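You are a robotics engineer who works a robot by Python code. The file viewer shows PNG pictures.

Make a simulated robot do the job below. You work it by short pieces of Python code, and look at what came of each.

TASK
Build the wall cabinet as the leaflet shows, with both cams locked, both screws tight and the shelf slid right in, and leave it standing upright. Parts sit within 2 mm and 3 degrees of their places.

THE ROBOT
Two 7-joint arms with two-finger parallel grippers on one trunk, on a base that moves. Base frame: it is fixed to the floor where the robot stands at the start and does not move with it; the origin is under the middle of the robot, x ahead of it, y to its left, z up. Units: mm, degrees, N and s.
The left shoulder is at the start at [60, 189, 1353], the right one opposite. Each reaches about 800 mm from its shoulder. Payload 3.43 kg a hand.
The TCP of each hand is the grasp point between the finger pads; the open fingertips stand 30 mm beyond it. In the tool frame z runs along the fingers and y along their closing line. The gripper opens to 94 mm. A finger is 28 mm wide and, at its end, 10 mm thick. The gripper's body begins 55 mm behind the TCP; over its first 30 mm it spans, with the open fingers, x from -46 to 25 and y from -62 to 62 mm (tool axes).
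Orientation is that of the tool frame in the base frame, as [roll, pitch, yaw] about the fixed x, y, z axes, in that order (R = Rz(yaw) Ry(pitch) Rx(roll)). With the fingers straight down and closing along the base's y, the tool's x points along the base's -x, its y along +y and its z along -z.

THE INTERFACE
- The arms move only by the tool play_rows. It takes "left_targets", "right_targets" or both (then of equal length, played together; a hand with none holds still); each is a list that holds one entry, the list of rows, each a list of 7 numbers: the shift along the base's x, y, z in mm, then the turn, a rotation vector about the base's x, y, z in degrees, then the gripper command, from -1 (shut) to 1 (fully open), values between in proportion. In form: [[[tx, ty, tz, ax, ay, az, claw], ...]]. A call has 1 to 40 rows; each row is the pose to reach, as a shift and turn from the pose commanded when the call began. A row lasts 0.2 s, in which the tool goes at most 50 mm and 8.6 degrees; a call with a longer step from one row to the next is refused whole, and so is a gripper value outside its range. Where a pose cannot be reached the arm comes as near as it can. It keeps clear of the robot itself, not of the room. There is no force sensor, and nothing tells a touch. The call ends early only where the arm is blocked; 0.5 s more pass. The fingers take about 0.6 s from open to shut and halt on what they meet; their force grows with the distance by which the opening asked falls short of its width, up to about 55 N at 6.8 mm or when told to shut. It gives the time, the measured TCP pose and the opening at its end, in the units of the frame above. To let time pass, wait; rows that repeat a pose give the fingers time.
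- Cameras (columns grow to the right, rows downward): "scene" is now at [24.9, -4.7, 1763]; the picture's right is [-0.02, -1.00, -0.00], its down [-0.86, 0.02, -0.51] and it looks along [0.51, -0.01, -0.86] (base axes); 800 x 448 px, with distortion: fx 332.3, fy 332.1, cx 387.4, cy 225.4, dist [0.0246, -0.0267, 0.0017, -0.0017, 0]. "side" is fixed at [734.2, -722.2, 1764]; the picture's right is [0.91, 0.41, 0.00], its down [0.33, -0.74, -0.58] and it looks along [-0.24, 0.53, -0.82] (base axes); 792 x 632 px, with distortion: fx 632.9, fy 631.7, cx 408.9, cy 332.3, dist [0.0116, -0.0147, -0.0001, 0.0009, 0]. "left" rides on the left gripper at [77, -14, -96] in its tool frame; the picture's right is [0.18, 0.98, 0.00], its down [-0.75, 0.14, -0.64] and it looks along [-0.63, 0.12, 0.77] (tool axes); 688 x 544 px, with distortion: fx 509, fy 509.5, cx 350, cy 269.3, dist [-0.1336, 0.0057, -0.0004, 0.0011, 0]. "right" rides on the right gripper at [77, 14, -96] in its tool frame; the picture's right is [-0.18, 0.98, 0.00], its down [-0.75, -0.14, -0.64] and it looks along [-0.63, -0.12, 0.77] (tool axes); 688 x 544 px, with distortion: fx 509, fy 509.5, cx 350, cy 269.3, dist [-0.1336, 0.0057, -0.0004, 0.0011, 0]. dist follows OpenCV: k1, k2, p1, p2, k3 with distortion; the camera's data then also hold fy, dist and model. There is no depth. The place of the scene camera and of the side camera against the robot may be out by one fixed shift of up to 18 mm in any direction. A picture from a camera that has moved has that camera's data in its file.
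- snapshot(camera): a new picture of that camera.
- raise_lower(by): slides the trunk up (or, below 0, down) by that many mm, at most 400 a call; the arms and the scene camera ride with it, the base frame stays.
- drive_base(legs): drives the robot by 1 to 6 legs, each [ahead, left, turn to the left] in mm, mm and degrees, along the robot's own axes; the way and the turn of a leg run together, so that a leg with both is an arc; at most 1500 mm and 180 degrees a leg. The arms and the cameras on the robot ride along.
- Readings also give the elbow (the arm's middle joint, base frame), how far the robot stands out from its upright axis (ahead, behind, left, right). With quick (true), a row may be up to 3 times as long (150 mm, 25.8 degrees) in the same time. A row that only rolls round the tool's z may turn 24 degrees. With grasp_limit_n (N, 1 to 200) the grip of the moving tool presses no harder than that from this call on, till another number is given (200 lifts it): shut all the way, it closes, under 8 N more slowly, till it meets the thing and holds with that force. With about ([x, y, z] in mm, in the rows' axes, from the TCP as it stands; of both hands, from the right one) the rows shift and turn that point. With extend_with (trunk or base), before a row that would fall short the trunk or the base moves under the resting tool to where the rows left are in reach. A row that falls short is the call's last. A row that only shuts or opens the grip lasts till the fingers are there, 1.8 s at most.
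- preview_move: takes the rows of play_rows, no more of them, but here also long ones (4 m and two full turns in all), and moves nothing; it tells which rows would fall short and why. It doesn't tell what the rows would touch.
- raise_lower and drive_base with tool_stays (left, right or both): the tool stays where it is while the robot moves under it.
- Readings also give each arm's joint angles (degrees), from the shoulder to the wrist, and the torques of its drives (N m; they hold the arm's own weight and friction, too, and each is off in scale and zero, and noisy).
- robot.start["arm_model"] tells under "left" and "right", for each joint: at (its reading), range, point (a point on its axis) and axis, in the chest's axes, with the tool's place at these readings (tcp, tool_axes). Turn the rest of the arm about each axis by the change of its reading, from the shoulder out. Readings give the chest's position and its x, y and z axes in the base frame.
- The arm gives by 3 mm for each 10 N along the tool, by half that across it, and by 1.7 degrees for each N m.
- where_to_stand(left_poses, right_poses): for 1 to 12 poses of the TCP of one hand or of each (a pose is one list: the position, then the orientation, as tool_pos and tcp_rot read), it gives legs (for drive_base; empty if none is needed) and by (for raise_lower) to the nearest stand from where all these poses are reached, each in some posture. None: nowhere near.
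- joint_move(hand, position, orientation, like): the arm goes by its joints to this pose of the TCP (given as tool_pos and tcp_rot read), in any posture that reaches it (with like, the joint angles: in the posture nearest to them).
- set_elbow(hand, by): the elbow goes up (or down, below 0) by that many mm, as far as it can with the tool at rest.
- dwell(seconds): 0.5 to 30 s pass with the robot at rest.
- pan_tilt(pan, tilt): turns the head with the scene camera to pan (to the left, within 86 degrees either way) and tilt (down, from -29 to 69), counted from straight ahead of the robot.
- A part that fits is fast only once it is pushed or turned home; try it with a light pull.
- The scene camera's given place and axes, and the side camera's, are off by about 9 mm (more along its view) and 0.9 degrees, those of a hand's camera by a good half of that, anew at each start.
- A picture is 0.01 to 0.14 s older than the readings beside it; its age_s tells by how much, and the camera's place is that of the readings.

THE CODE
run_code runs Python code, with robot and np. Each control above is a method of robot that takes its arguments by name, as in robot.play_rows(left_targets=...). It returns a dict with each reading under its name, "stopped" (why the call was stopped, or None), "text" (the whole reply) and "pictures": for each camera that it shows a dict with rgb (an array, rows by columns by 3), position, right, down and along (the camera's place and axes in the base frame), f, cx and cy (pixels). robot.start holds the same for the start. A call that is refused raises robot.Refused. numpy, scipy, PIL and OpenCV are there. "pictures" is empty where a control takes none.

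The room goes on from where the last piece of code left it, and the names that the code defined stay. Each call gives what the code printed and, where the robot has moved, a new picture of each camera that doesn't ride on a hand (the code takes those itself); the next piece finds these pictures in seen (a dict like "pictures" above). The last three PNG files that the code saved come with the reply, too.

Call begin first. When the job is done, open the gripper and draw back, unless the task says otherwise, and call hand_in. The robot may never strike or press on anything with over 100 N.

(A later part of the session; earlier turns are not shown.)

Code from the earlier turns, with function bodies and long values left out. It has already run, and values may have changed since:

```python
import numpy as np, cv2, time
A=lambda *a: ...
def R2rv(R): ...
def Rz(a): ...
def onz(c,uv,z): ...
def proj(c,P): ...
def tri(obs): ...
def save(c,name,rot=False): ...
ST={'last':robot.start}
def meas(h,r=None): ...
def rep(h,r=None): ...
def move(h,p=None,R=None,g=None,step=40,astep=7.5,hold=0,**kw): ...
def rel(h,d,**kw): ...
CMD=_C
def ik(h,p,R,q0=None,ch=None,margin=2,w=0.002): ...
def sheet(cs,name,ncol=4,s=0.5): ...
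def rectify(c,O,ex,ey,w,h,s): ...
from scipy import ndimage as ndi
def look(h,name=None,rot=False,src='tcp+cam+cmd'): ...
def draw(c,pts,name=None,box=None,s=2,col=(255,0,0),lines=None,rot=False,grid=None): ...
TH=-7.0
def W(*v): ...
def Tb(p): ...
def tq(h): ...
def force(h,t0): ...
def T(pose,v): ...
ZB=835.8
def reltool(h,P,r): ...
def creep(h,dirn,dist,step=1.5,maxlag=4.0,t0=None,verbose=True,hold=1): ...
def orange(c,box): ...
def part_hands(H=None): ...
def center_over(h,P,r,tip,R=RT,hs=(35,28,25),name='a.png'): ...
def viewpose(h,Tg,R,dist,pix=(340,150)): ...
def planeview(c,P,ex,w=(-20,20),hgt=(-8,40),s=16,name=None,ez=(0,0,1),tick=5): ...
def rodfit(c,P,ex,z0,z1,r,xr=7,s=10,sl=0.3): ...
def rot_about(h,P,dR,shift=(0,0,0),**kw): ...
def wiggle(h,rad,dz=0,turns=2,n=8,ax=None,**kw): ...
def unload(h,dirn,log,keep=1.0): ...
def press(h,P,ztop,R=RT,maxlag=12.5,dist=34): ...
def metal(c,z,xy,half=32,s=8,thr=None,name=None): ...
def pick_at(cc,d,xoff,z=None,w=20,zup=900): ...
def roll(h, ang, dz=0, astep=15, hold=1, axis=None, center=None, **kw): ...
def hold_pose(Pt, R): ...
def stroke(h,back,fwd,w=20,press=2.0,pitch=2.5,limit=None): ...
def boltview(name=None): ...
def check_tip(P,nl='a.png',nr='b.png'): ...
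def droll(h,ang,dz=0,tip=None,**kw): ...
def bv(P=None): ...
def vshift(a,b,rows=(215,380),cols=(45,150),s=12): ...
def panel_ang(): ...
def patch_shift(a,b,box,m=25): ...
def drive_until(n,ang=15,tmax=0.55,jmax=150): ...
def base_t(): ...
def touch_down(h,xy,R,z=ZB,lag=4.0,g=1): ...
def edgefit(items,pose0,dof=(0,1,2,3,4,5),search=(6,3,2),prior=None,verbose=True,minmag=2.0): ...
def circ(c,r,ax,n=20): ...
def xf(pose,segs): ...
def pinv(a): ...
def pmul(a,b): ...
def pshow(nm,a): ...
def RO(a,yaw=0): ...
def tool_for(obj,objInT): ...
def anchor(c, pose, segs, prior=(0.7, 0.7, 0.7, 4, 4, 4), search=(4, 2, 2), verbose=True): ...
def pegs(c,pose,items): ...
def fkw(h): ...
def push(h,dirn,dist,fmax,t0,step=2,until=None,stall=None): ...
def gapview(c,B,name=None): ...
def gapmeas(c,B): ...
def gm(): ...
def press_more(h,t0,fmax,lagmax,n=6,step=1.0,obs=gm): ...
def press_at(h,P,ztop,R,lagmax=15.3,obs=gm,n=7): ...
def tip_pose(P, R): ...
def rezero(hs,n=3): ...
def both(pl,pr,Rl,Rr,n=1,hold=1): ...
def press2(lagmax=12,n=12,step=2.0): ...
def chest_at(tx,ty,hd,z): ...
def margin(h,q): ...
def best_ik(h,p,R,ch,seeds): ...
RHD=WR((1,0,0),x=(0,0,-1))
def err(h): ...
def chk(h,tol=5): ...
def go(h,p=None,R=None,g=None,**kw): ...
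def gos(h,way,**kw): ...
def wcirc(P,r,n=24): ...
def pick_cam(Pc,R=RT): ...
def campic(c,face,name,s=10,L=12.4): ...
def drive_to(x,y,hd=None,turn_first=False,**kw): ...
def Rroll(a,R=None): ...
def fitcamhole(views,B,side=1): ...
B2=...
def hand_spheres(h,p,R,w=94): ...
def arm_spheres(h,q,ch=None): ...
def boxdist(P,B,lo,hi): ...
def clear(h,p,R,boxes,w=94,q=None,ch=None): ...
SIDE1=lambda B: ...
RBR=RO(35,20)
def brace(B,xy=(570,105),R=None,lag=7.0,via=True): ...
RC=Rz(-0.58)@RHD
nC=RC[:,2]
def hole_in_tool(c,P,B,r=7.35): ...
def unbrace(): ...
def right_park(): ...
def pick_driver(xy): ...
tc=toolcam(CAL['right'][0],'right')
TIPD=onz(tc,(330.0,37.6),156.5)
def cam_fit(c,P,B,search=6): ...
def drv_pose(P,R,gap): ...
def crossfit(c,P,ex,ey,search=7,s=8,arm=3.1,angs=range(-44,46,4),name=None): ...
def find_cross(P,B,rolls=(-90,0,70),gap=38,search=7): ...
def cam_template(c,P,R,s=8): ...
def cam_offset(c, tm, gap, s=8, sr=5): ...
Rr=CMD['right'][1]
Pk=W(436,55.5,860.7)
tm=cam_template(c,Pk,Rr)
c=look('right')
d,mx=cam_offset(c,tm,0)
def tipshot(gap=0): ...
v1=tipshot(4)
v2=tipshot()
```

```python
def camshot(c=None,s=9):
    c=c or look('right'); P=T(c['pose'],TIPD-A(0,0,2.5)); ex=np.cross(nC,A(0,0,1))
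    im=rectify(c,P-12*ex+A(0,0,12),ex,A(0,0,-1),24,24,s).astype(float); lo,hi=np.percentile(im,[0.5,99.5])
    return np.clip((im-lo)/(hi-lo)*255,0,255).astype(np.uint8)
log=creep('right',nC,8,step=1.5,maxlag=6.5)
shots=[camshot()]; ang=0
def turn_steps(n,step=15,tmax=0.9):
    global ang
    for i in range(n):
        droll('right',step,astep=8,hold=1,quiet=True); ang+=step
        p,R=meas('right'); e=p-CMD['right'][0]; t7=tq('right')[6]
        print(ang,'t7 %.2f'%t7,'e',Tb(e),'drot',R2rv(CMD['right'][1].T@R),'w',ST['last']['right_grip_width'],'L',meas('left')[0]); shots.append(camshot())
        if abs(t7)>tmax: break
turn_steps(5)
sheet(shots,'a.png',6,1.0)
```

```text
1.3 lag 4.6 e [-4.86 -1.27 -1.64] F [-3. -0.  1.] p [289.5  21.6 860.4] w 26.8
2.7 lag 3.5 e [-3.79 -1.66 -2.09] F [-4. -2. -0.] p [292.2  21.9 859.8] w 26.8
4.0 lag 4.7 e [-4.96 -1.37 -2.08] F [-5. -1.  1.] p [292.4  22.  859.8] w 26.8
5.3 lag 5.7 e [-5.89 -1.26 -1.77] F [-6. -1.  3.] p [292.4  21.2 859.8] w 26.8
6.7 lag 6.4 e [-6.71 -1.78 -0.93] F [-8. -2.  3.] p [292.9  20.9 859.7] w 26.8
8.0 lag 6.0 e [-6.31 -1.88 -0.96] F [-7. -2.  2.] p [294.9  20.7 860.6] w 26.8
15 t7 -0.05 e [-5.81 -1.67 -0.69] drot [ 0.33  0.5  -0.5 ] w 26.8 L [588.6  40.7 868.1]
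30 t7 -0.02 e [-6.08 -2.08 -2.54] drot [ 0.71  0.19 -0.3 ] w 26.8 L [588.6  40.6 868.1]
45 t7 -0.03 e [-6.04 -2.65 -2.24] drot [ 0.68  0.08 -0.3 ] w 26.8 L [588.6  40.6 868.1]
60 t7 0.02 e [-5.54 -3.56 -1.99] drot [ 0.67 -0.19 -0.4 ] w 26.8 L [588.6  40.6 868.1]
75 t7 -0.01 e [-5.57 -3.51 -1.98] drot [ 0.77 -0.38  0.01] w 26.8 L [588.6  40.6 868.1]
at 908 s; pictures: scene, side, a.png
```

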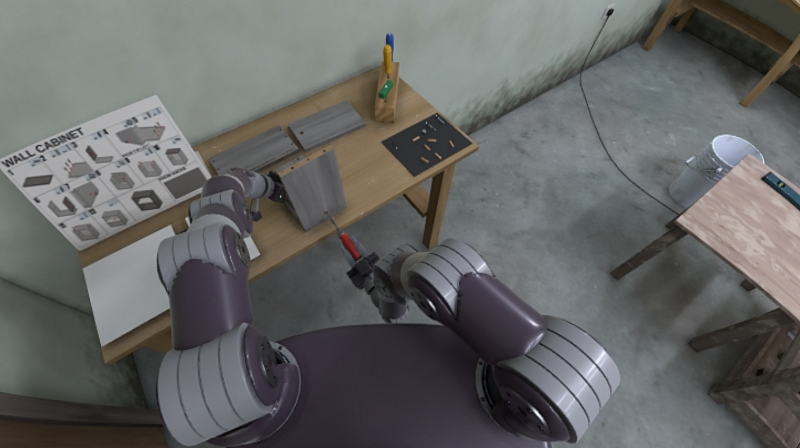

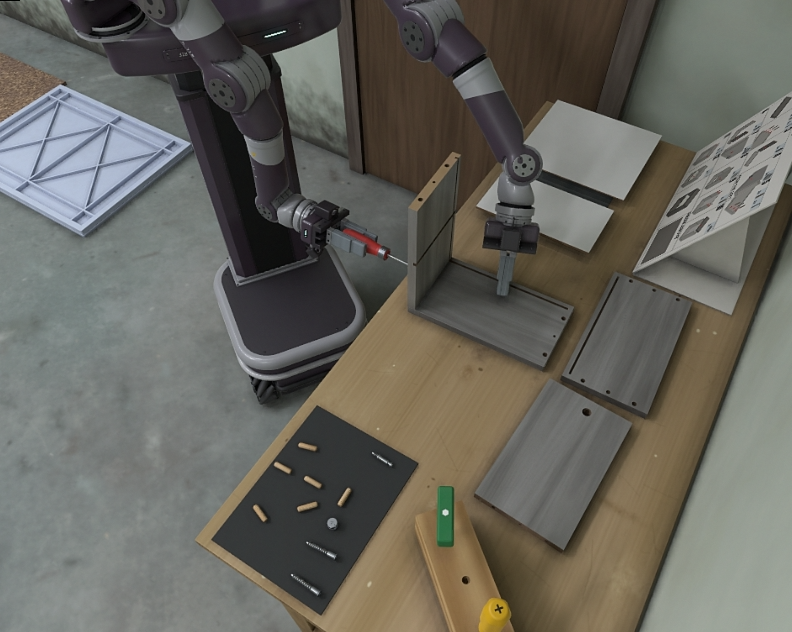

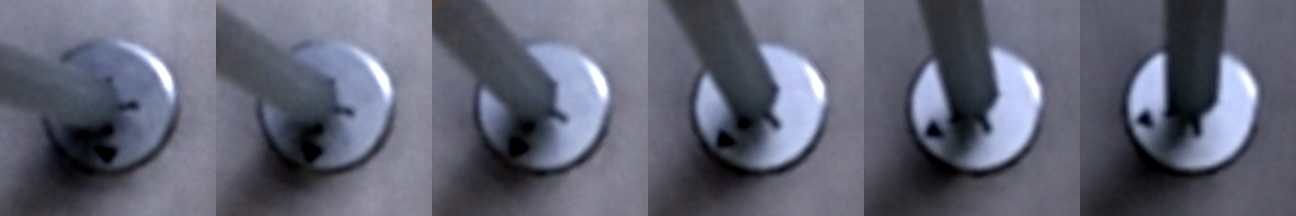

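```python
rel('right',W(1,-2.5,0),hold=1,quiet=True); shots=[]
turn_steps(5,tmax=0.6)
if abs(tq('right')[6])<0.6: turn_steps(4,step=10,tmax=0.6)
sheet(shots,'a.png',5,1.0)
```

```text
90 t7 0.04 e [-6.13 -3.09 -2.8 ] drot [ 0.32 -0.6  -0.37] w 26.8 L [588.5  40.6 868.1]
105 t7 0.02 e [-6.12 -3.28 -3.15] drot [ 0.03 -0.66 -0.31] w 26.8 L [588.5  40.6 868.1]
120 t7 -0.03 e [-3.93 -2.25 -2.42] drot [ 0.18 -0.51 -0.2 ] w 26.8 L [588.5  40.5 868.1]
135 t7 0.04 e [-6.5  -3.47 -1.89] drot [-0.13 -0.37  0.1 ] w 26.8 L [588.5  40.5 868.1]
150 t7 0.01 e [-4.58 -2.68 -1.46] drot [ 0.06 -0.45 -0.  ] w 26.8 L [588.6  40.5 868.1]
160 t7 0.06 e [-4.65 -2.84 -1.86] drot [-0.06 -0.39 -0.2 ] w 26.8 L [588.6  40.5 868.1]
170 t7 0.24 e [-4.59 -2.46 -1.95] drot [-0.03 -0.41 -0.5 ] w 26.8 L [588.6  40.6 868.1]
180 t7 0.29 e [-5.17 -3.35 -2.93] drot [ 0.   -0.12 -1.1 ] w 26.8 L [588.9  40.6 868.1]
190 t7 0.03 e [-2.75 -2.45 -1.09] drot [ 0.08 -0.12 -0.1 ] w 26.8 L [589.   40.6 868.1]
at 916 s; pictures: scene, side, a.png
```

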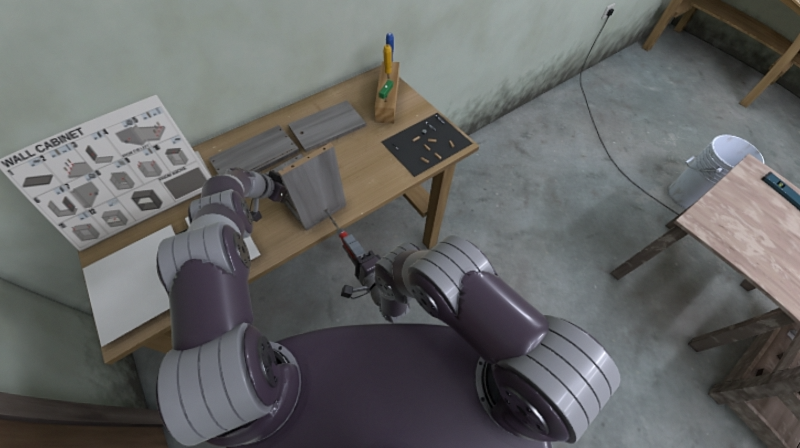

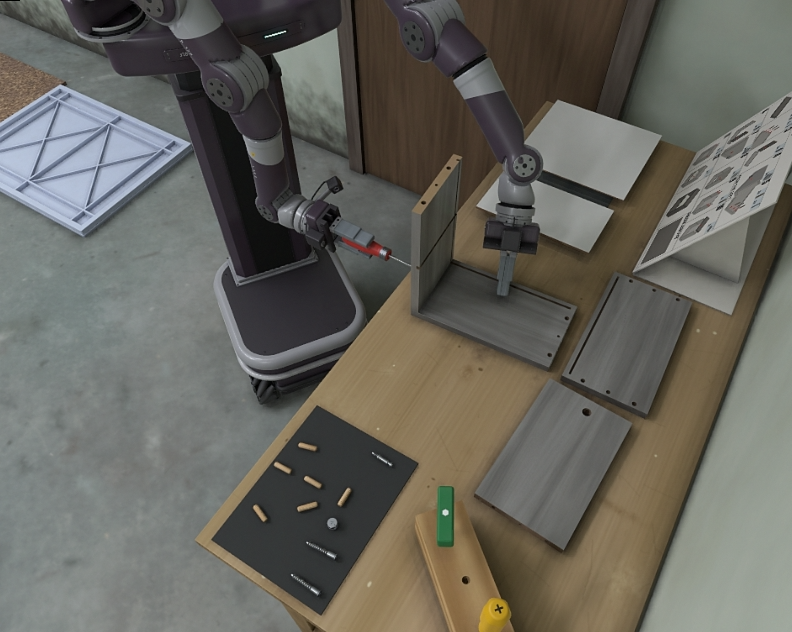

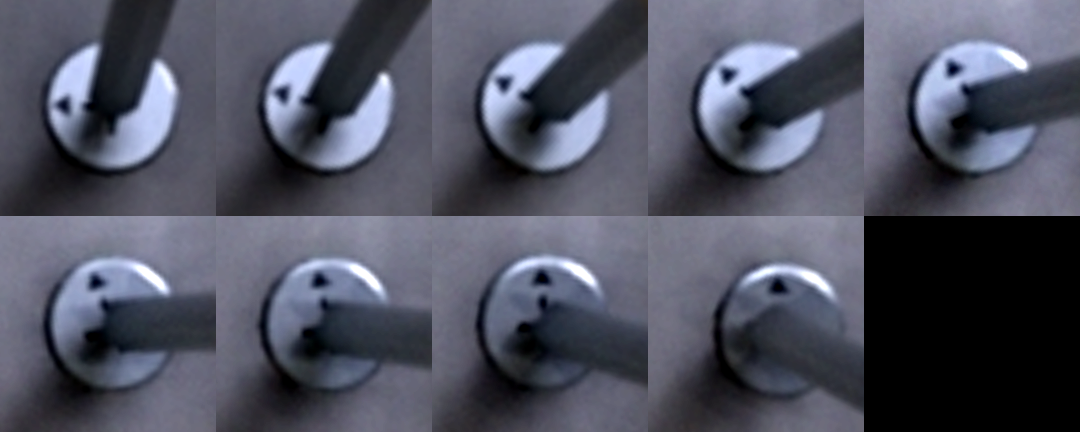

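```python
rel('right',-nC*8,step=4,quiet=True); rel('right',-nC*34,step=12,hold=2,quiet=True)
vs=[];obs=[];views=[]
Pk=W(446,53,860.7)
for a in (90,0,-70):
    Rr=RC@Rz(a); go('right',drv_pose(Pk,Rr,45),Rr,step=15,astep=8,hold=5,quiet=True); c=look('right'); views.append(c)
    f=crossfit(c,Pk,B2[1][:,0],(0,0,1),9,angs=range(-44,46,1)); print(a,Tb(f['P']),'ang',f['ang'],'score',round(f['score'],2)); obs.append((c,f['uv']))
    ex=np.cross(nC,A(0,0,1)); vs.append(rectify(c,f['P']-12*ex+A(0,0,12),ex,A(0,0,-1),24,24,16))
Pk,res=tri(obs); print(Tb(Pk),res); sheet(vs,'a.png',3,1.0); save(views[1],'b.png',rot=True)
```

```text
90 [445.97  50.   860.07] ang -5 score 0.98
0 [445.96  49.25 860.57] ang -4 score 0.98
-70 [445.97  50.25 860.82] ang -3 score 0.96
[444.55  49.9  860.35] [0.46, 0.53, 0.29]
at 927 s; pictures: scene, side, a.png, b.png
```

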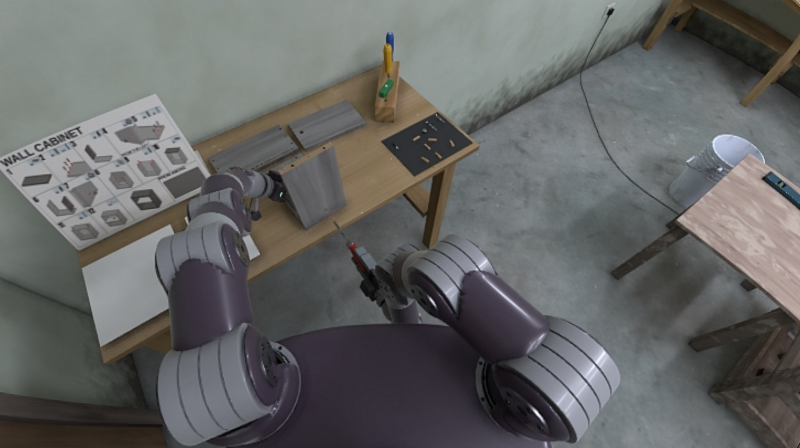

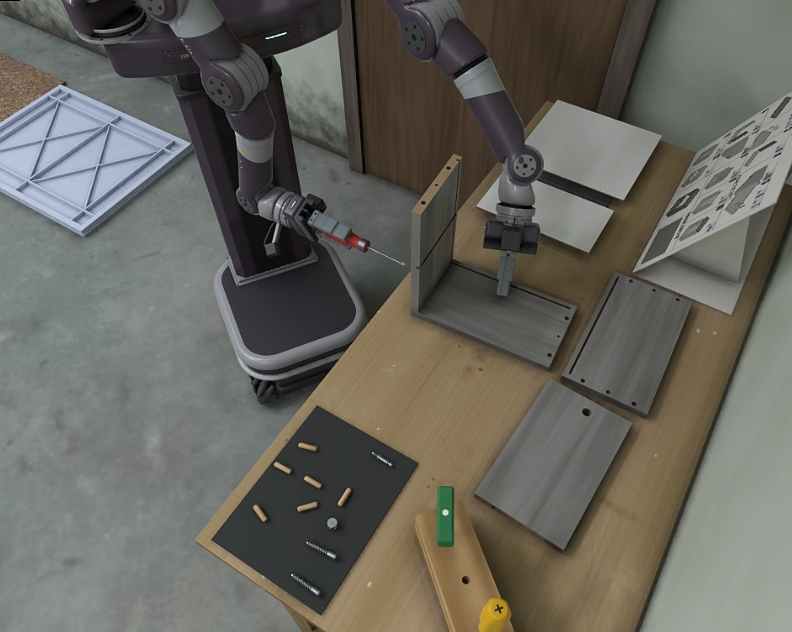

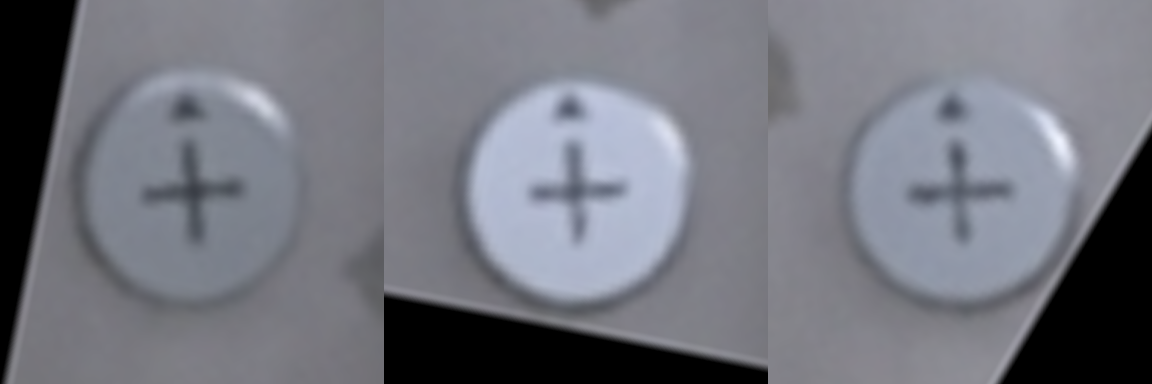

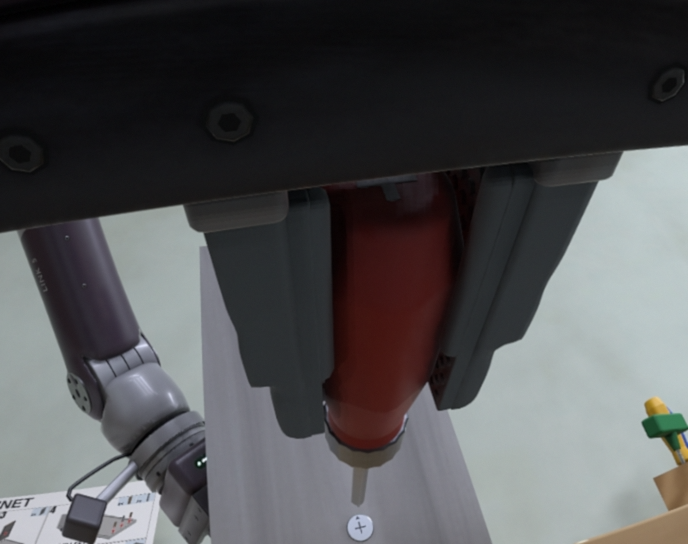

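```python
p,R,g=CMD['left']; z=meas('left')[0][2]; pm=meas('left')[0]
move('left',A(pm[0],pm[1],z),R,step=5,quiet=True)
move('left',A(pm[0],pm[1],z+50)+W(0,25,0),R,step=12,g=1,hold=4)
cl=look('left','a.png')
Bg=(Pk-Rz(TH+92)@A(0,8,25),Rz(TH+92)); Bg[0][2]=ZB
segsB=[[(-70,-20,0),(-70,-255,0)],[(80,-20,0),(80,-255,0)],[(-70,-262,0),(80,-262,0)],[(-68,-8,0),(60,-8,0)]]
draw(cl,[],'b.png',lines=xf(Bg,segsB),s=1.5);
```

```text
left pos [592.9  64.9 915.9] rpy [-179.8   34.9  103.4] w 93.7 | dpos [ 0.85 -0.51 -2.2 ] drot [0.06 0.18 0.29] | J [ 24.  74.  31.  29.  52.  39. -98.] t 929.9
at 930 s; pictures: scene, side, a.png, b.png
```

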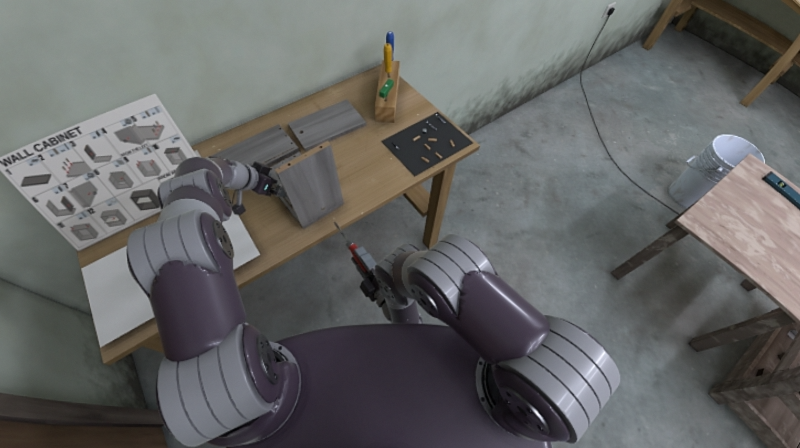

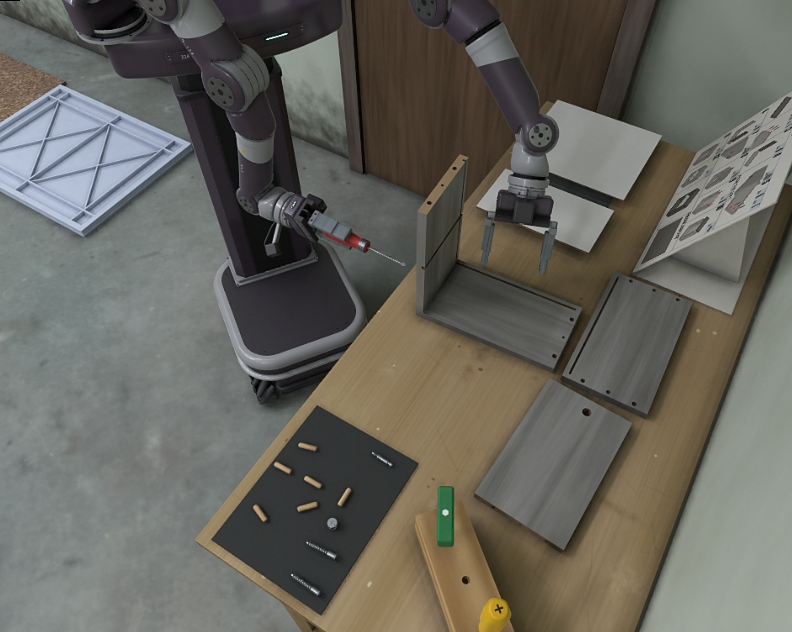

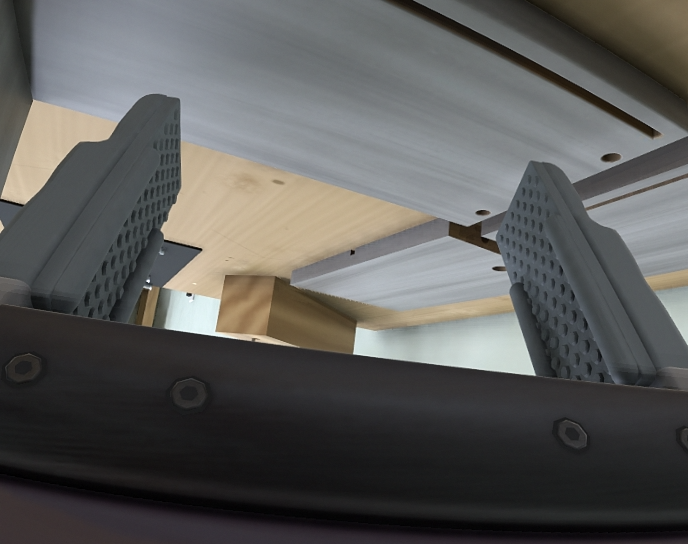

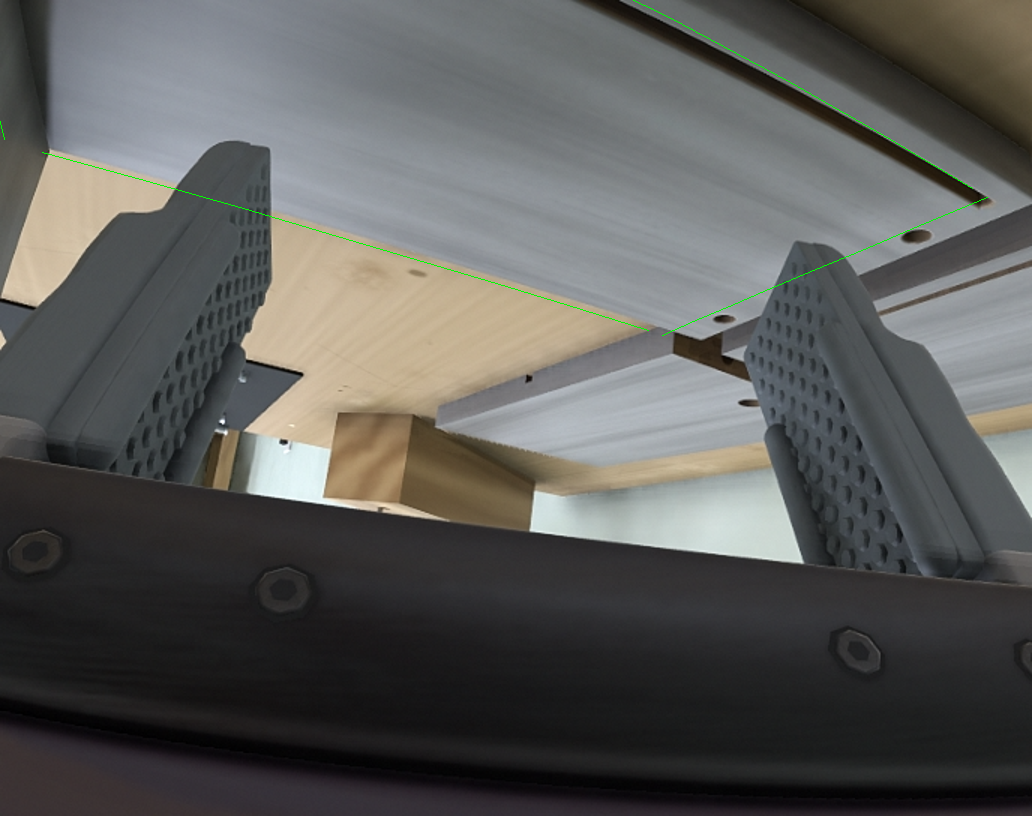

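```python
Pa=onz(cl,(611,157.5),ZB); Pb=onz(cl,(482.5,212.5),ZB); print(Tb(Pa),Tb(Pb),np.linalg.norm(Pa-Pb))
yaw=np.degrees(np.arctan2(*(Pa-Pb)[[1,0]])); Rb=Rz(yaw); Bg=((Pa+Pb)/2+Rb@A(0,254,0),Rb); pshow('guess',Bg)
segsB=[[(-70,-12,0),(-70,-40,0)],[(-70,-95,0),(-70,-230,0)],[(80,-190,0),(80,-255,0)],circ((45,-254,0),4,2),circ((-45,-254,0),4,2),[(67.5,-170,0),(67.5,-250,0)]]
B3=edgefit([(cl,segsB)],Bg,dof=(0,1,5),search=(6,3,2)); pshow('B',B3)
draw(cl,[],'b.png',lines=xf(B3,segsB+[[(-68,-8,0),(0,-8,0)]]),s=1.5)
Pt=Tb(T(B3,(3,-135,0))); R=RBR; p=hold_pose(W(Pt[0],Pt[1],ZB),R); q,e=ik('left',p,R,margin=3); print(Pt,q.round(0),e,clear('left',p,R,[SIDE1(B3)],0,q))
```

```text
[717.53 112.52 835.8 ] [722.92  21.43 835.8 ] 91.24596395773968
guess table pos [466.67  51.99 835.8 ] rotvec [ 0.    0.   93.38]
fit dx [ 1.89  0.41  0.    0.    0.   -0.35]
   [(0, 11, 0.2, 0.2), (1, 54, -0.3, 0.3), (2, 26, -0.0, 0.0), (3, 20, -0.2, 0.3), (4, 20, -0.0, 0.5), (5, 32, 0.0, 0.0)]
B table pos [466.14  53.86 835.8 ] rotvec [ 0.    0.   93.03]
[600.8   63.99 835.8 ] [ 17. 114. -12.  20.  41.  43. -79.] 4.907641669978645 [17]
at 930 s; pictures: b.png
```

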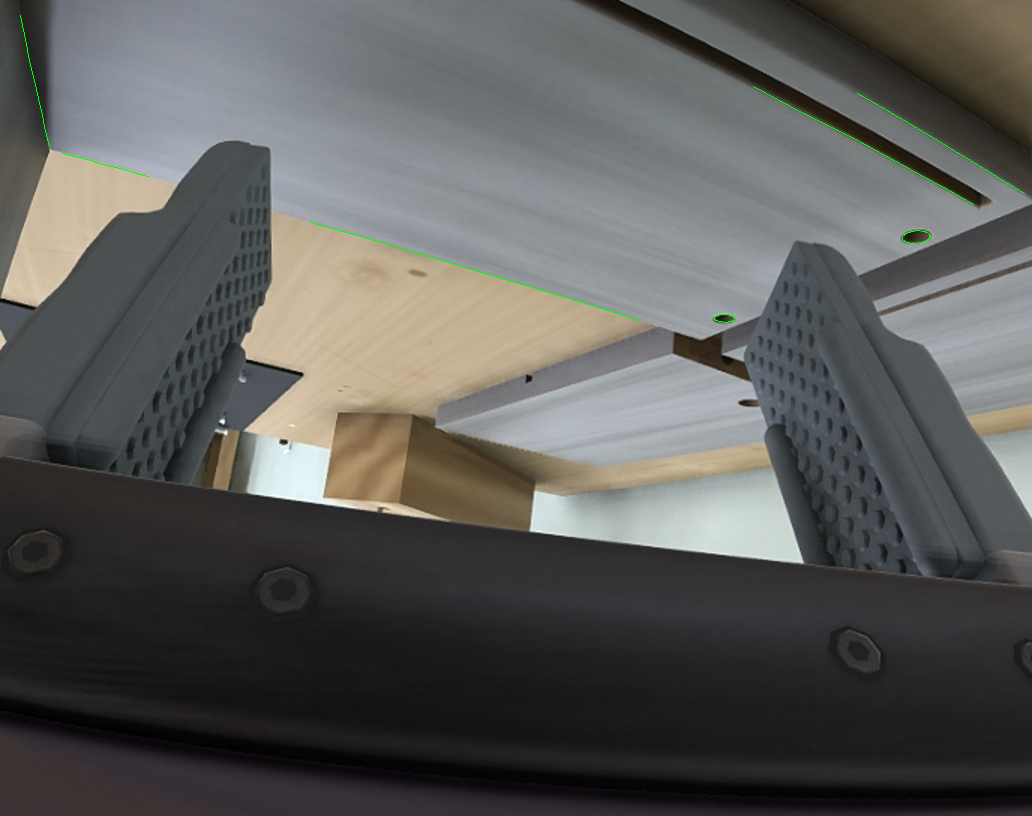

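```python
rel('right',-nC*20,quiet=True)
p=hold_pose(W(598,105,ZB),RBR)
go('left',p+A(0,0,20),RBR,g=-1,step=15,hold=3)
move('left',p+A(0,0,3),RBR,step=8,hold=2,quiet=True)
log=creep('left',(0,0,-1),16,step=2,maxlag=5,verbose=False); print(log[-1])
rel('left',W(-30,0,0),step=4,hold=2)
rel('left',(0,0,12),step=4,quiet=True); rel('left',W(0,25,45),step=12,g=1,hold=4)
cl=look('left')
def refit(cl,Bg,show='b.png'):
    B=edgefit([(cl,segsB)],Bg,dof=(0,1,5),search=(10,6,3,2)); pshow('B',B)
    draw(cl,[],show,lines=xf(B,segsB+[[(-68,-8,0),(0,-8,0)]]),s=1.2); return B
B3=refit(cl,(B3[0]+W(-26,0,0),Rz(TH+91)))
```

```text
left pos [605.7  36.6 885.1] rpy [-179.5   35.2  103.3] w 0.0 | dpos [ 0.65 -0.33 -3.3 ] drot [-0.29  0.35  0.01] | J [ 22.  93.  13.  20.  46.  42. -89.] t 931.9 
(10.0, np.float64(6.528019040888125))
left pos [580.7  40.3 867.4] rpy [179.1  35.6 102.8] w 0.0 | dpos [ 5.43 -0.29  6.  ] drot [-0.42 -0.85  0.32] | J [  21.   85.   23.   27.   56.   35. -100.] t 937.6 
left pos [578.2  64.9 916.1] rpy [-179.7   35.   103.2] w 94.0 | dpos [-0.12 -0.5  -2.3 ] drot [-0.06  0.24  0.03] | J [  23.   69.   33.   36.   56.   36. -104.] t 940.5 
fit dx [ 4.68 -4.42  0.    0.    0.   -0.35]
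   [(0, 5, -0.1, 0.3), (1, 33, 0.5, 0.7), (2, 12, -0.6, 0.6), (3, 11, -0.1, 0.3), (4, 13, 0.2, 0.3)]
B table pos [444.48  58.61 835.8 ] rotvec [ 0.    0.   90.65]
at 941 s; pictures: scene, side, b.png
```

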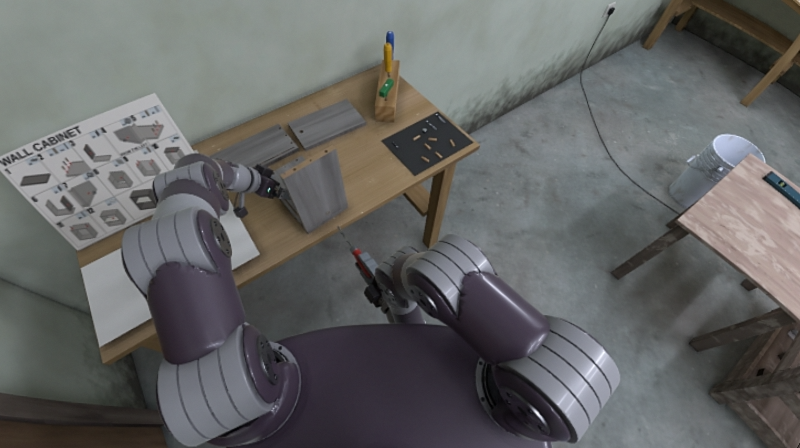

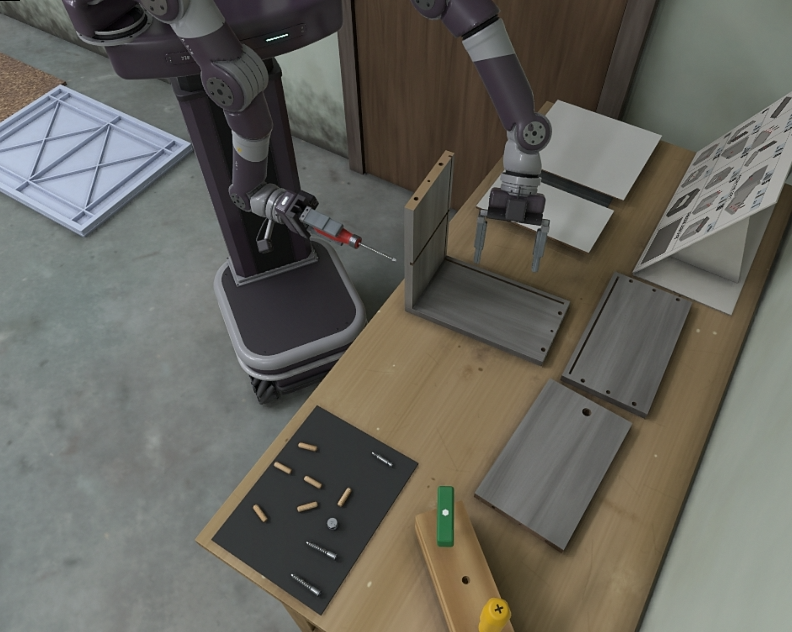

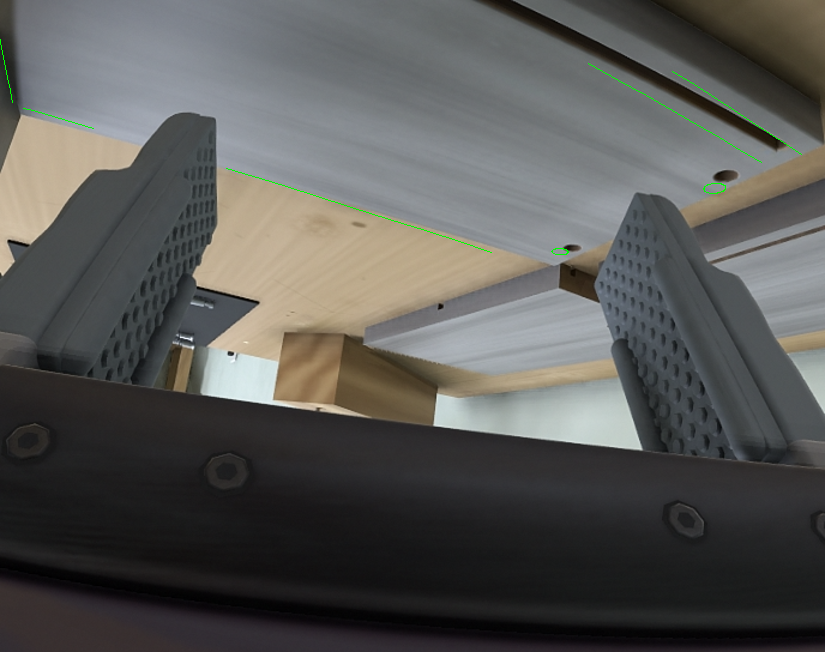

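```python
def B_from_right_holes(c,uvb,uvf):
    Pa=onz(c,uvb,ZB); Pb=onz(c,uvf,ZB); print('hole spacing',np.linalg.norm(Pa-Pb))
    Rb=Rz(np.degrees(np.arctan2(*(Pa-Pb)[[1,0]]))); return ((Pa+Pb)/2+Rb@A(0,254,0),Rb)
B3=edgefit([(cl,segsB)],B_from_right_holes(cl,(604.2,146.7),(476.7,206.3)),dof=(0,1,5),search=(5,3,2)); pshow('B',B3)
draw(cl,[],'b.png',lines=xf(B3,segsB+[[(-68,-8,0),(0,-8,0)]]),s=1.2)
Pt=Tb(T(B3,(4,-133,0))); p=hold_pose(W(Pt[0],Pt[1],ZB),RBR); q,e=ik('left',p,RBR,margin=3); print(Pt,q.round(0),e,clear('left',p,RBR,[SIDE1(B3)],0,q),clear('left',p,RBR,[SIDE1(B3)],0))
```

```text
hole spacing 90.59498321335278
fit dx [ 0.92  0.    0.    0.    0.   -0.13]
   [(0, 11, 0.3, 0.3), (1, 54, -0.2, 0.2), (2, 26, 0.0, 0.0), (3, 20, -0.2, 0.2), (4, 20, 0.2, 0.5), (5, 32, 0.0, 0.0)]
B table pos [443.38  51.26 835.8 ] rotvec [ 0.    0.   94.19]
[575.73  64.97 835.8 ] [ 16.  92.  14.  26.  50.  36. -91.] 0.00021842701495393974 [24] [43]
at 941 s; pictures: b.png
```

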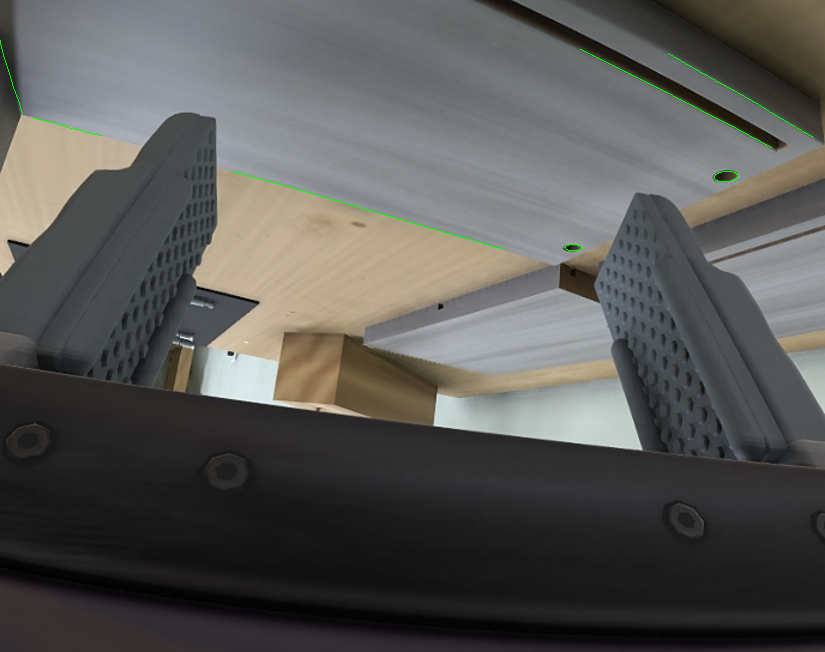

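```python
go('left',p+A(0,0,20),RBR,g=-1,step=15,hold=3,quiet=True)
move('left',p+A(0,0,3),RBR,step=8,hold=2,quiet=True)
log=creep('left',(0,0,-1),20,step=2,maxlag=9.5,verbose=False); print(log[-1]); rep('left')
RC=Rz(4.2)@RHD; nC=RC[:,2]; Pk=T(B3,(0,8,25))
go('right',drv_pose(Pk,RC@Rz(-70),45),RC@Rz(-70),step=15,hold=2); rezero(['right'])
Pk=find_cross(Pk,B3,rolls=(-70,70,-4),gap=42)
def seat_driver(Pk,Rr):
    global tm
    c=look('right'); tm=cam_template(c,Pk,Rr); vs=[]
    move('right',drv_pose(Pk,Rr,8),Rr,step=8,hold=5,quiet=True)
    for gap,adv in ((10,4),(6,0)):
        c=look('right'); d,mx=cam_offset(c,tm,gap); print('offset',d,round(mx,2)); assert mx>0.8 and np.linalg.norm(d)<4
        rel('right',Rr@(d+A(0.2,0,0))*0.9+nC*adv,hold=4,quiet=True)
    vs.append(tipshot(6))
    log=creep('right',nC,16,step=1.5,maxlag=2.5); vs.append(tipshot()); sheet(vs,'b.png',2,1.0)
seat_driver(Pk,CMD['right'][1])
```

```text
(14.0, np.float64(11.115797315707027))
left pos [581.1  -1.  869.2] rpy [179.8  35.4 102.8] w 0.0 | dpos [ 3.03 -0.91 11.8 ] drot [-0.35 -0.25 -0.08] | J [ 17.  96.  11.  23.  49.  38. -89.] t 947.0 
right pos [237.7   4.7 858.3] rpy [-89.9  19.7 -92.8] w 26.8 | dpos [ 0.64 -2.19 -1.87] drot [-0.3  -0.08 -0.03] | J [ -31.   92.   45.   55.   -8. -102.  -72.] t 948.5 
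right rezero [ 1.1  -1.52 -1.13] [0.71 1.01 0.48] [-0.31 -0.11 -0.05]
-70 [435.34  51.55 861.67] ang -4 score 0.97
70 [435.49  49.43 859.3 ] ang -4 score 0.96
-4 [435.42  50.43 860.67] ang -4 score 0.97
cross [429.86  50.24 859.87] [1.01, 0.58, 0.43]
Traceback (most recent call last):
  File "code140", line 6, in <module>
    Pk=find_cross(Pk,B3,rolls=(-70,70,-4),gap=42)
  File "code130", line 19, in find_cross
    assert max(res)<0.9,'bad fit'
           ^^^^^^^^^^^^
AssertionError: bad fit
at 960 s; pictures: scene, side, a.png
```

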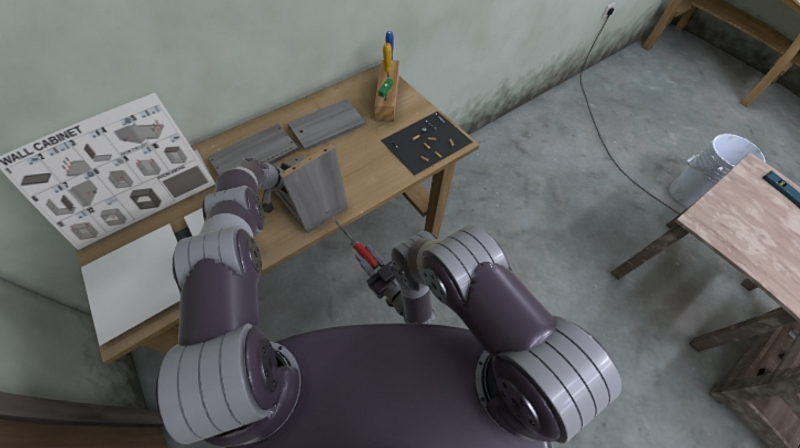

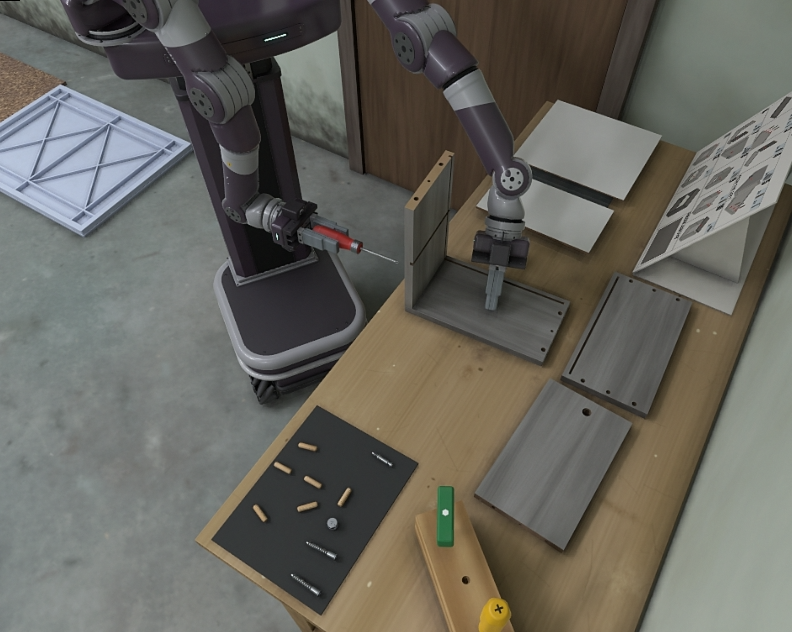

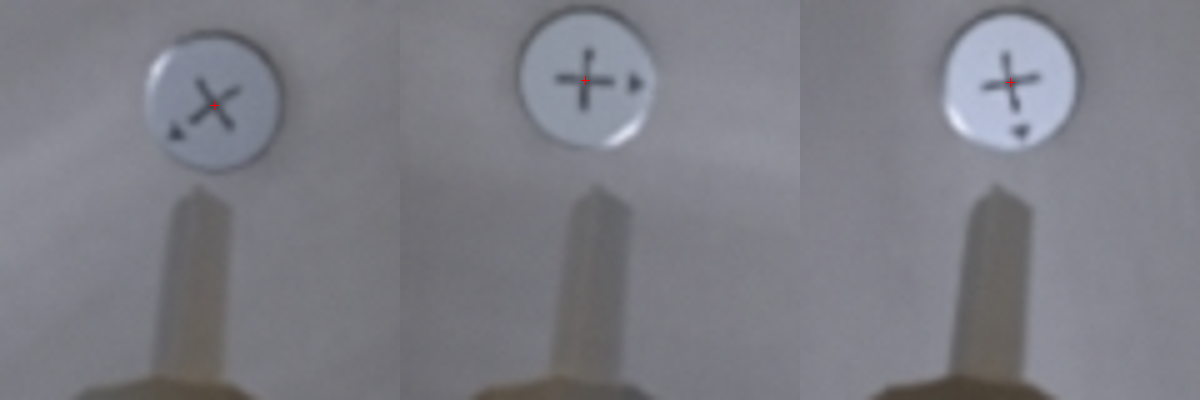

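```python
TIPD=onz(tc,(330.2,39.0),156.0); print(TIPD)
Pk=W(435.4,50.4,860.4)
def seat_driver(Pk,Rr):
    global tm
    c=look('right'); tm=cam_template(c,Pk,Rr); vs=[]
    move('right',drv_pose(Pk,Rr,8),Rr,step=8,hold=5,quiet=True)
    for gap,adv in ((10,4),(6,0)):
        c=look('right'); d,mx=cam_offset(c,tm,gap); print('offset',d,round(mx,2)); assert mx>0.8 and np.linalg.norm(d)<4
        rel('right',Rr@(d+A(0.2,0,0))*0.9+nC*adv,hold=4,quiet=True)
    vs.append(tipshot(6))
    log=creep('right',nC,16,step=1.5,maxlag=2.5); vs.append(tipshot()); sheet(vs,'b.png',2,1.0)
seat_driver(Pk,CMD['right'][1])
```

```text
[ -0.92  -0.52 156.  ]
offset [0.25 0.25 0.  ] 0.72
Traceback (most recent call last):
  File "code141", line 12, in <module>
    seat_driver(Pk,CMD['right'][1])
    ~~~~~~~~~~~^^^^^^^^^^^^^^^^^^^^
  File "code141", line 8, in seat_driver
    c=look('right'); d,mx=cam_offset(c,tm,gap); print('offset',d,round(mx,2)); assert mx>0.8 and np.linalg.norm(d)<4
                                                                                      ^^^^^^^^^^^^^^^^^^^^^^^^^^^^^^
AssertionError
at 962 s; pictures: scene, side
```

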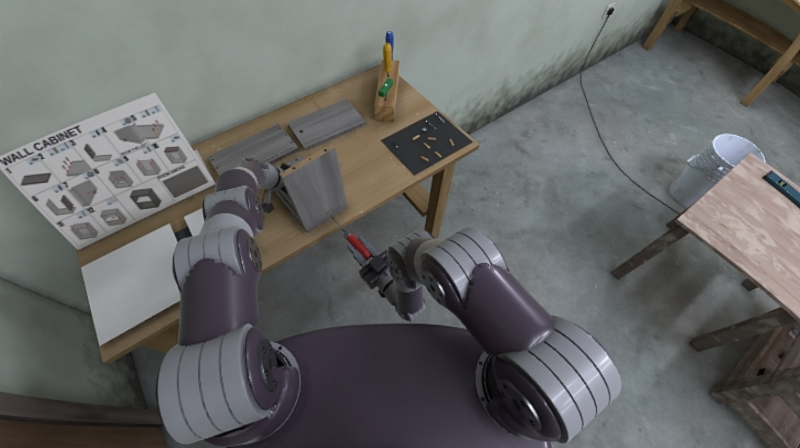

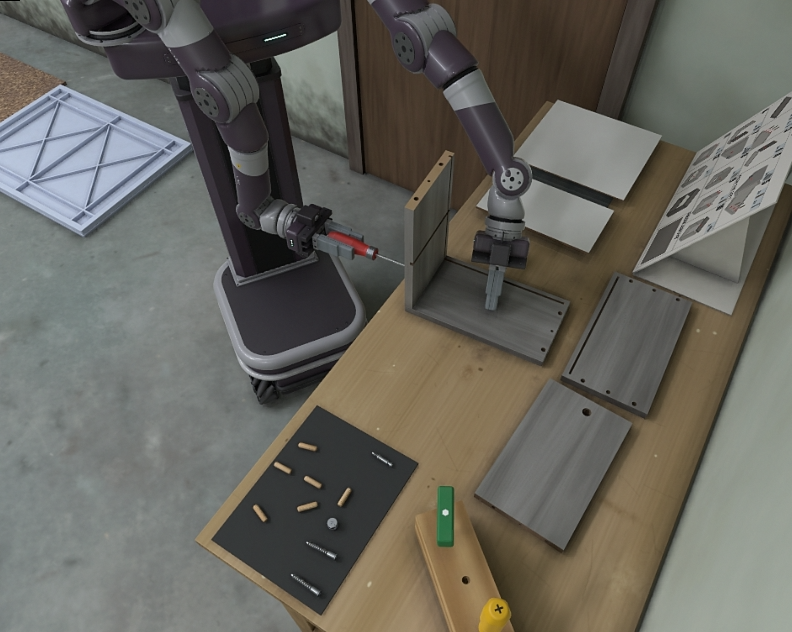

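```python
v1=tipshot(10)
rel('right',nC*4,hold=3,quiet=True); v2=tipshot(6)
log=creep('right',nC,16,step=1.5,maxlag=2.5); v3=tipshot(); sheet([v1,v2,v3],'b.png',3,0.9)
```

```text
offset [0.25 0.25 0.  ] 0.72 tip [427.27  50.02 860.54]
offset [-0.38  0.12  0.  ] 0.72 tip [431.29  49.69 860.66]
1.5 lag 0.0 e [-0.05 -0.48 -0.36] F [ 0. -0. -0.] p [280.4   4.9 859.7] w 26.8
2.9 lag -0.4 e [ 0.34 -0.84  0.82] F [ 0.  0. -0.] p [282.1   4.2 860. ] w 26.8
4.4 lag -0.2 e [ 0.18 -0.81  1.02] F [-0. -0.  1.] p [283.    4.6 861.2] w 26.8
5.8 lag -0.2 e [ 0.23  0.38 -0.08] F [-0.  1.  1.] p [284.2   6.1 860.3] w 26.8
7.3 lag -0.1 e [ 0.01 -0.75  0.55] F [-0.  2. -1.] p [285.4   4.2 860.3] w 26.8
8.7 lag 1.4 e [-1.41 -0.7   0.71] F [-6.  2.  2.] p [285.4   4.2 860.5] w 26.8
10.2 lag 2.6 e [-2.61  0.11 -0.05] F [-6.  1.  2.] p [286.3   5.8 859.1] w 26.8
offset [-0.5  -0.25  0.  ] 0.72 tip [439.8   51.01 860.62]
at 968 s; pictures: scene, side, b.png
```

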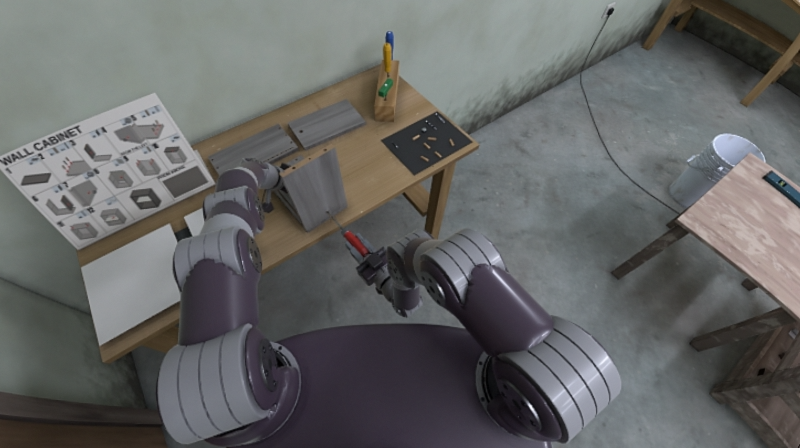

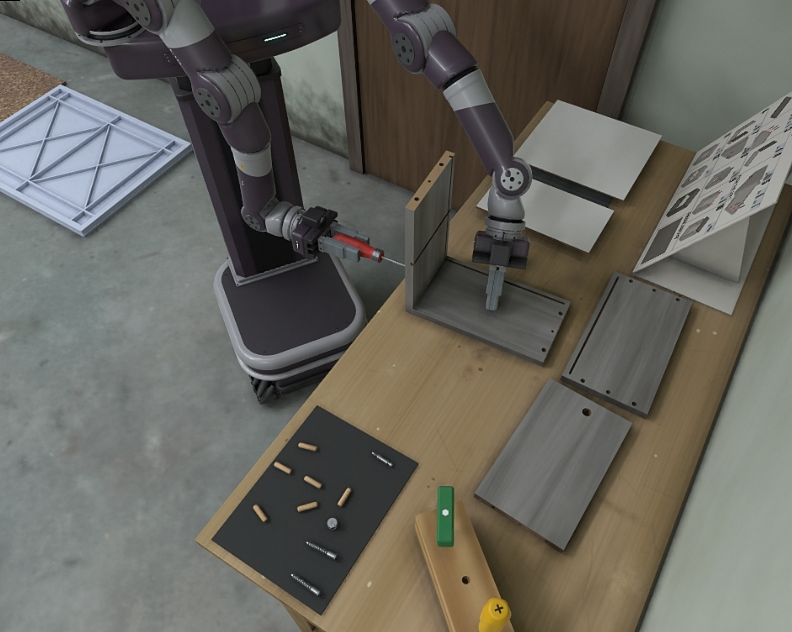

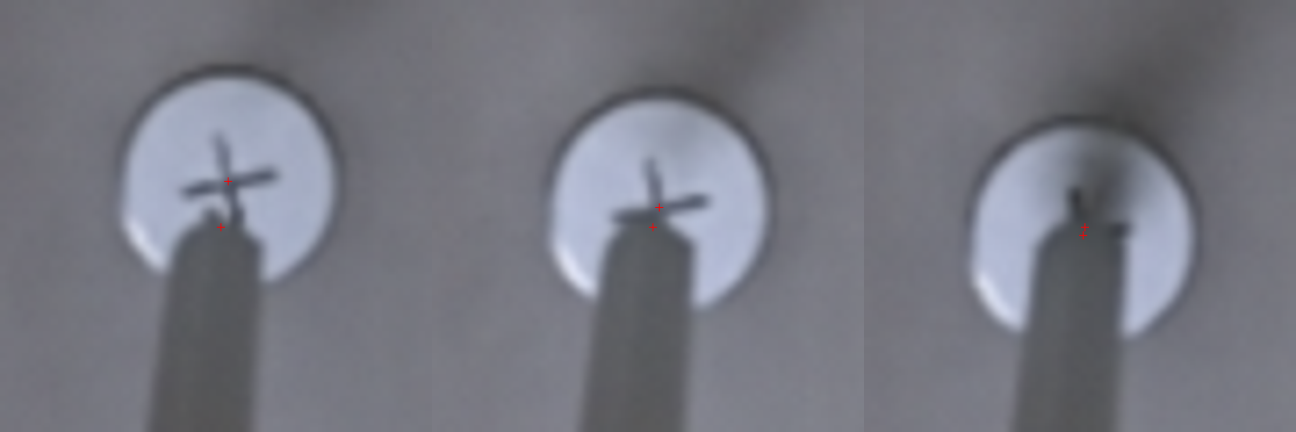

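```python
log=creep('right',nC,18,step=2,maxlag=9.0); rep('left')
ang=0; shots=[camshot()]
def turn_steps(n,step=15,tmax=0.9):
    global ang
    for i in range(n):
        droll('right',step,astep=8,hold=2,quiet=True); ang+=step
        p,R=meas('right'); e=p-CMD['right'][0]; t7=tq('right')[6]
        print(ang,'t7 %.2f'%t7,'e',Tb(e),'drot',R2rv(CMD['right'][1].T@R),'w',ST['last']['right_grip_width'],'L',meas('left')[0]); shots.append(camshot())
        if abs(t7)>tmax: break
print('t7 start',tq('right')[6])
turn_steps(6,step=3,tmax=0.55)
sheet(shots,'a.png',4,1.3)
```

```text
2.0 lag 3.3 e [-3.34 -0.28 -0.3 ] F [-1. -1. -0.] p [287.    4.4 858.7] w 26.8
4.0 lag 3.6 e [-3.6   0.06 -0.66] F [-4. -2.  0.] p [288.5   5.5 858.7] w 26.8
6.0 lag 4.3 e [-4.26  0.37 -0.66] F [-6. -1.  1.] p [290.4   5.  858.6] w 26.8
8.0 lag 5.7 e [-5.69 -0.6  -0.64] F [-8. -2.  1.] p [291.3   3.9 858.2] w 26.8
10.0 lag 6.1 e [-6.15 -0.7  -0.6 ] F [-9. -2. -0.] p [292.8   3.6 859.1] w 26.8
12.0 lag 6.7 e [-6.72  0.05 -0.83] F [-11.  -2.   1.] p [293.8   5.5 858.7] w 26.8
14.0 lag 6.2 e [-6.27 -0.7  -0.52] F [-11.  -2.   1.] p [296.6   3.4 859. ] w 26.8
16.0 lag 8.0 e [-7.98 -0.26 -1.95] F [-13.  -2.   2.] p [296.9   3.8 857. ] w 26.8
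18.0 lag 7.7 e [-7.71 -0.42 -1.05] F [-14.  -2.   2.] p [299.1   4.  858.6] w 26.8
left pos [586.1   0.1 868.5] rpy [178.2  35.8 102.2] w 0.0 | dpos [ 8.03  0.19 11.1 ] drot [-0.46 -1.61  0.24] | J [ 17.  96.  11.  22.  49.  37. -89.] t 972.5 
t7 start 0.01
3 t7 0.18 e [-4.28 -1.74 -1.37] drot [-0.1  -0.21 -0.28] w 26.8 L [586.7  -0.7 868.4]
6 t7 0.30 e [-3.68 -0.91 -1.3 ] drot [-0.   -0.08 -0.  ] w 26.8 L [586.7  -0.5 868.4]
9 t7 0.06 e [-1.9   0.17 -0.83] drot [-0.1  -0.02 -0.2 ] w 26.8 L [586.8  -0.5 868.5]
12 t7 -0.02 e [ 0.59 -1.29 -0.16] drot [-0.12 -0.29  0.39] w 26.8 L [587.2  -0.4 868.4]
15 t7 -0.05 e [ 0.32 -1.56  0.3 ] drot [-0.1  -0.02  0.2 ] w 26.8 L [587.2  -0.4 868.4]
18 t7 0.02 e [-0.58 -0.81  0.07] drot [-0.11 -0.07  0.2 ] w 26.8 L [587.2  -0.4 868.4]
at 980 s; pictures: scene, side, a.png
```

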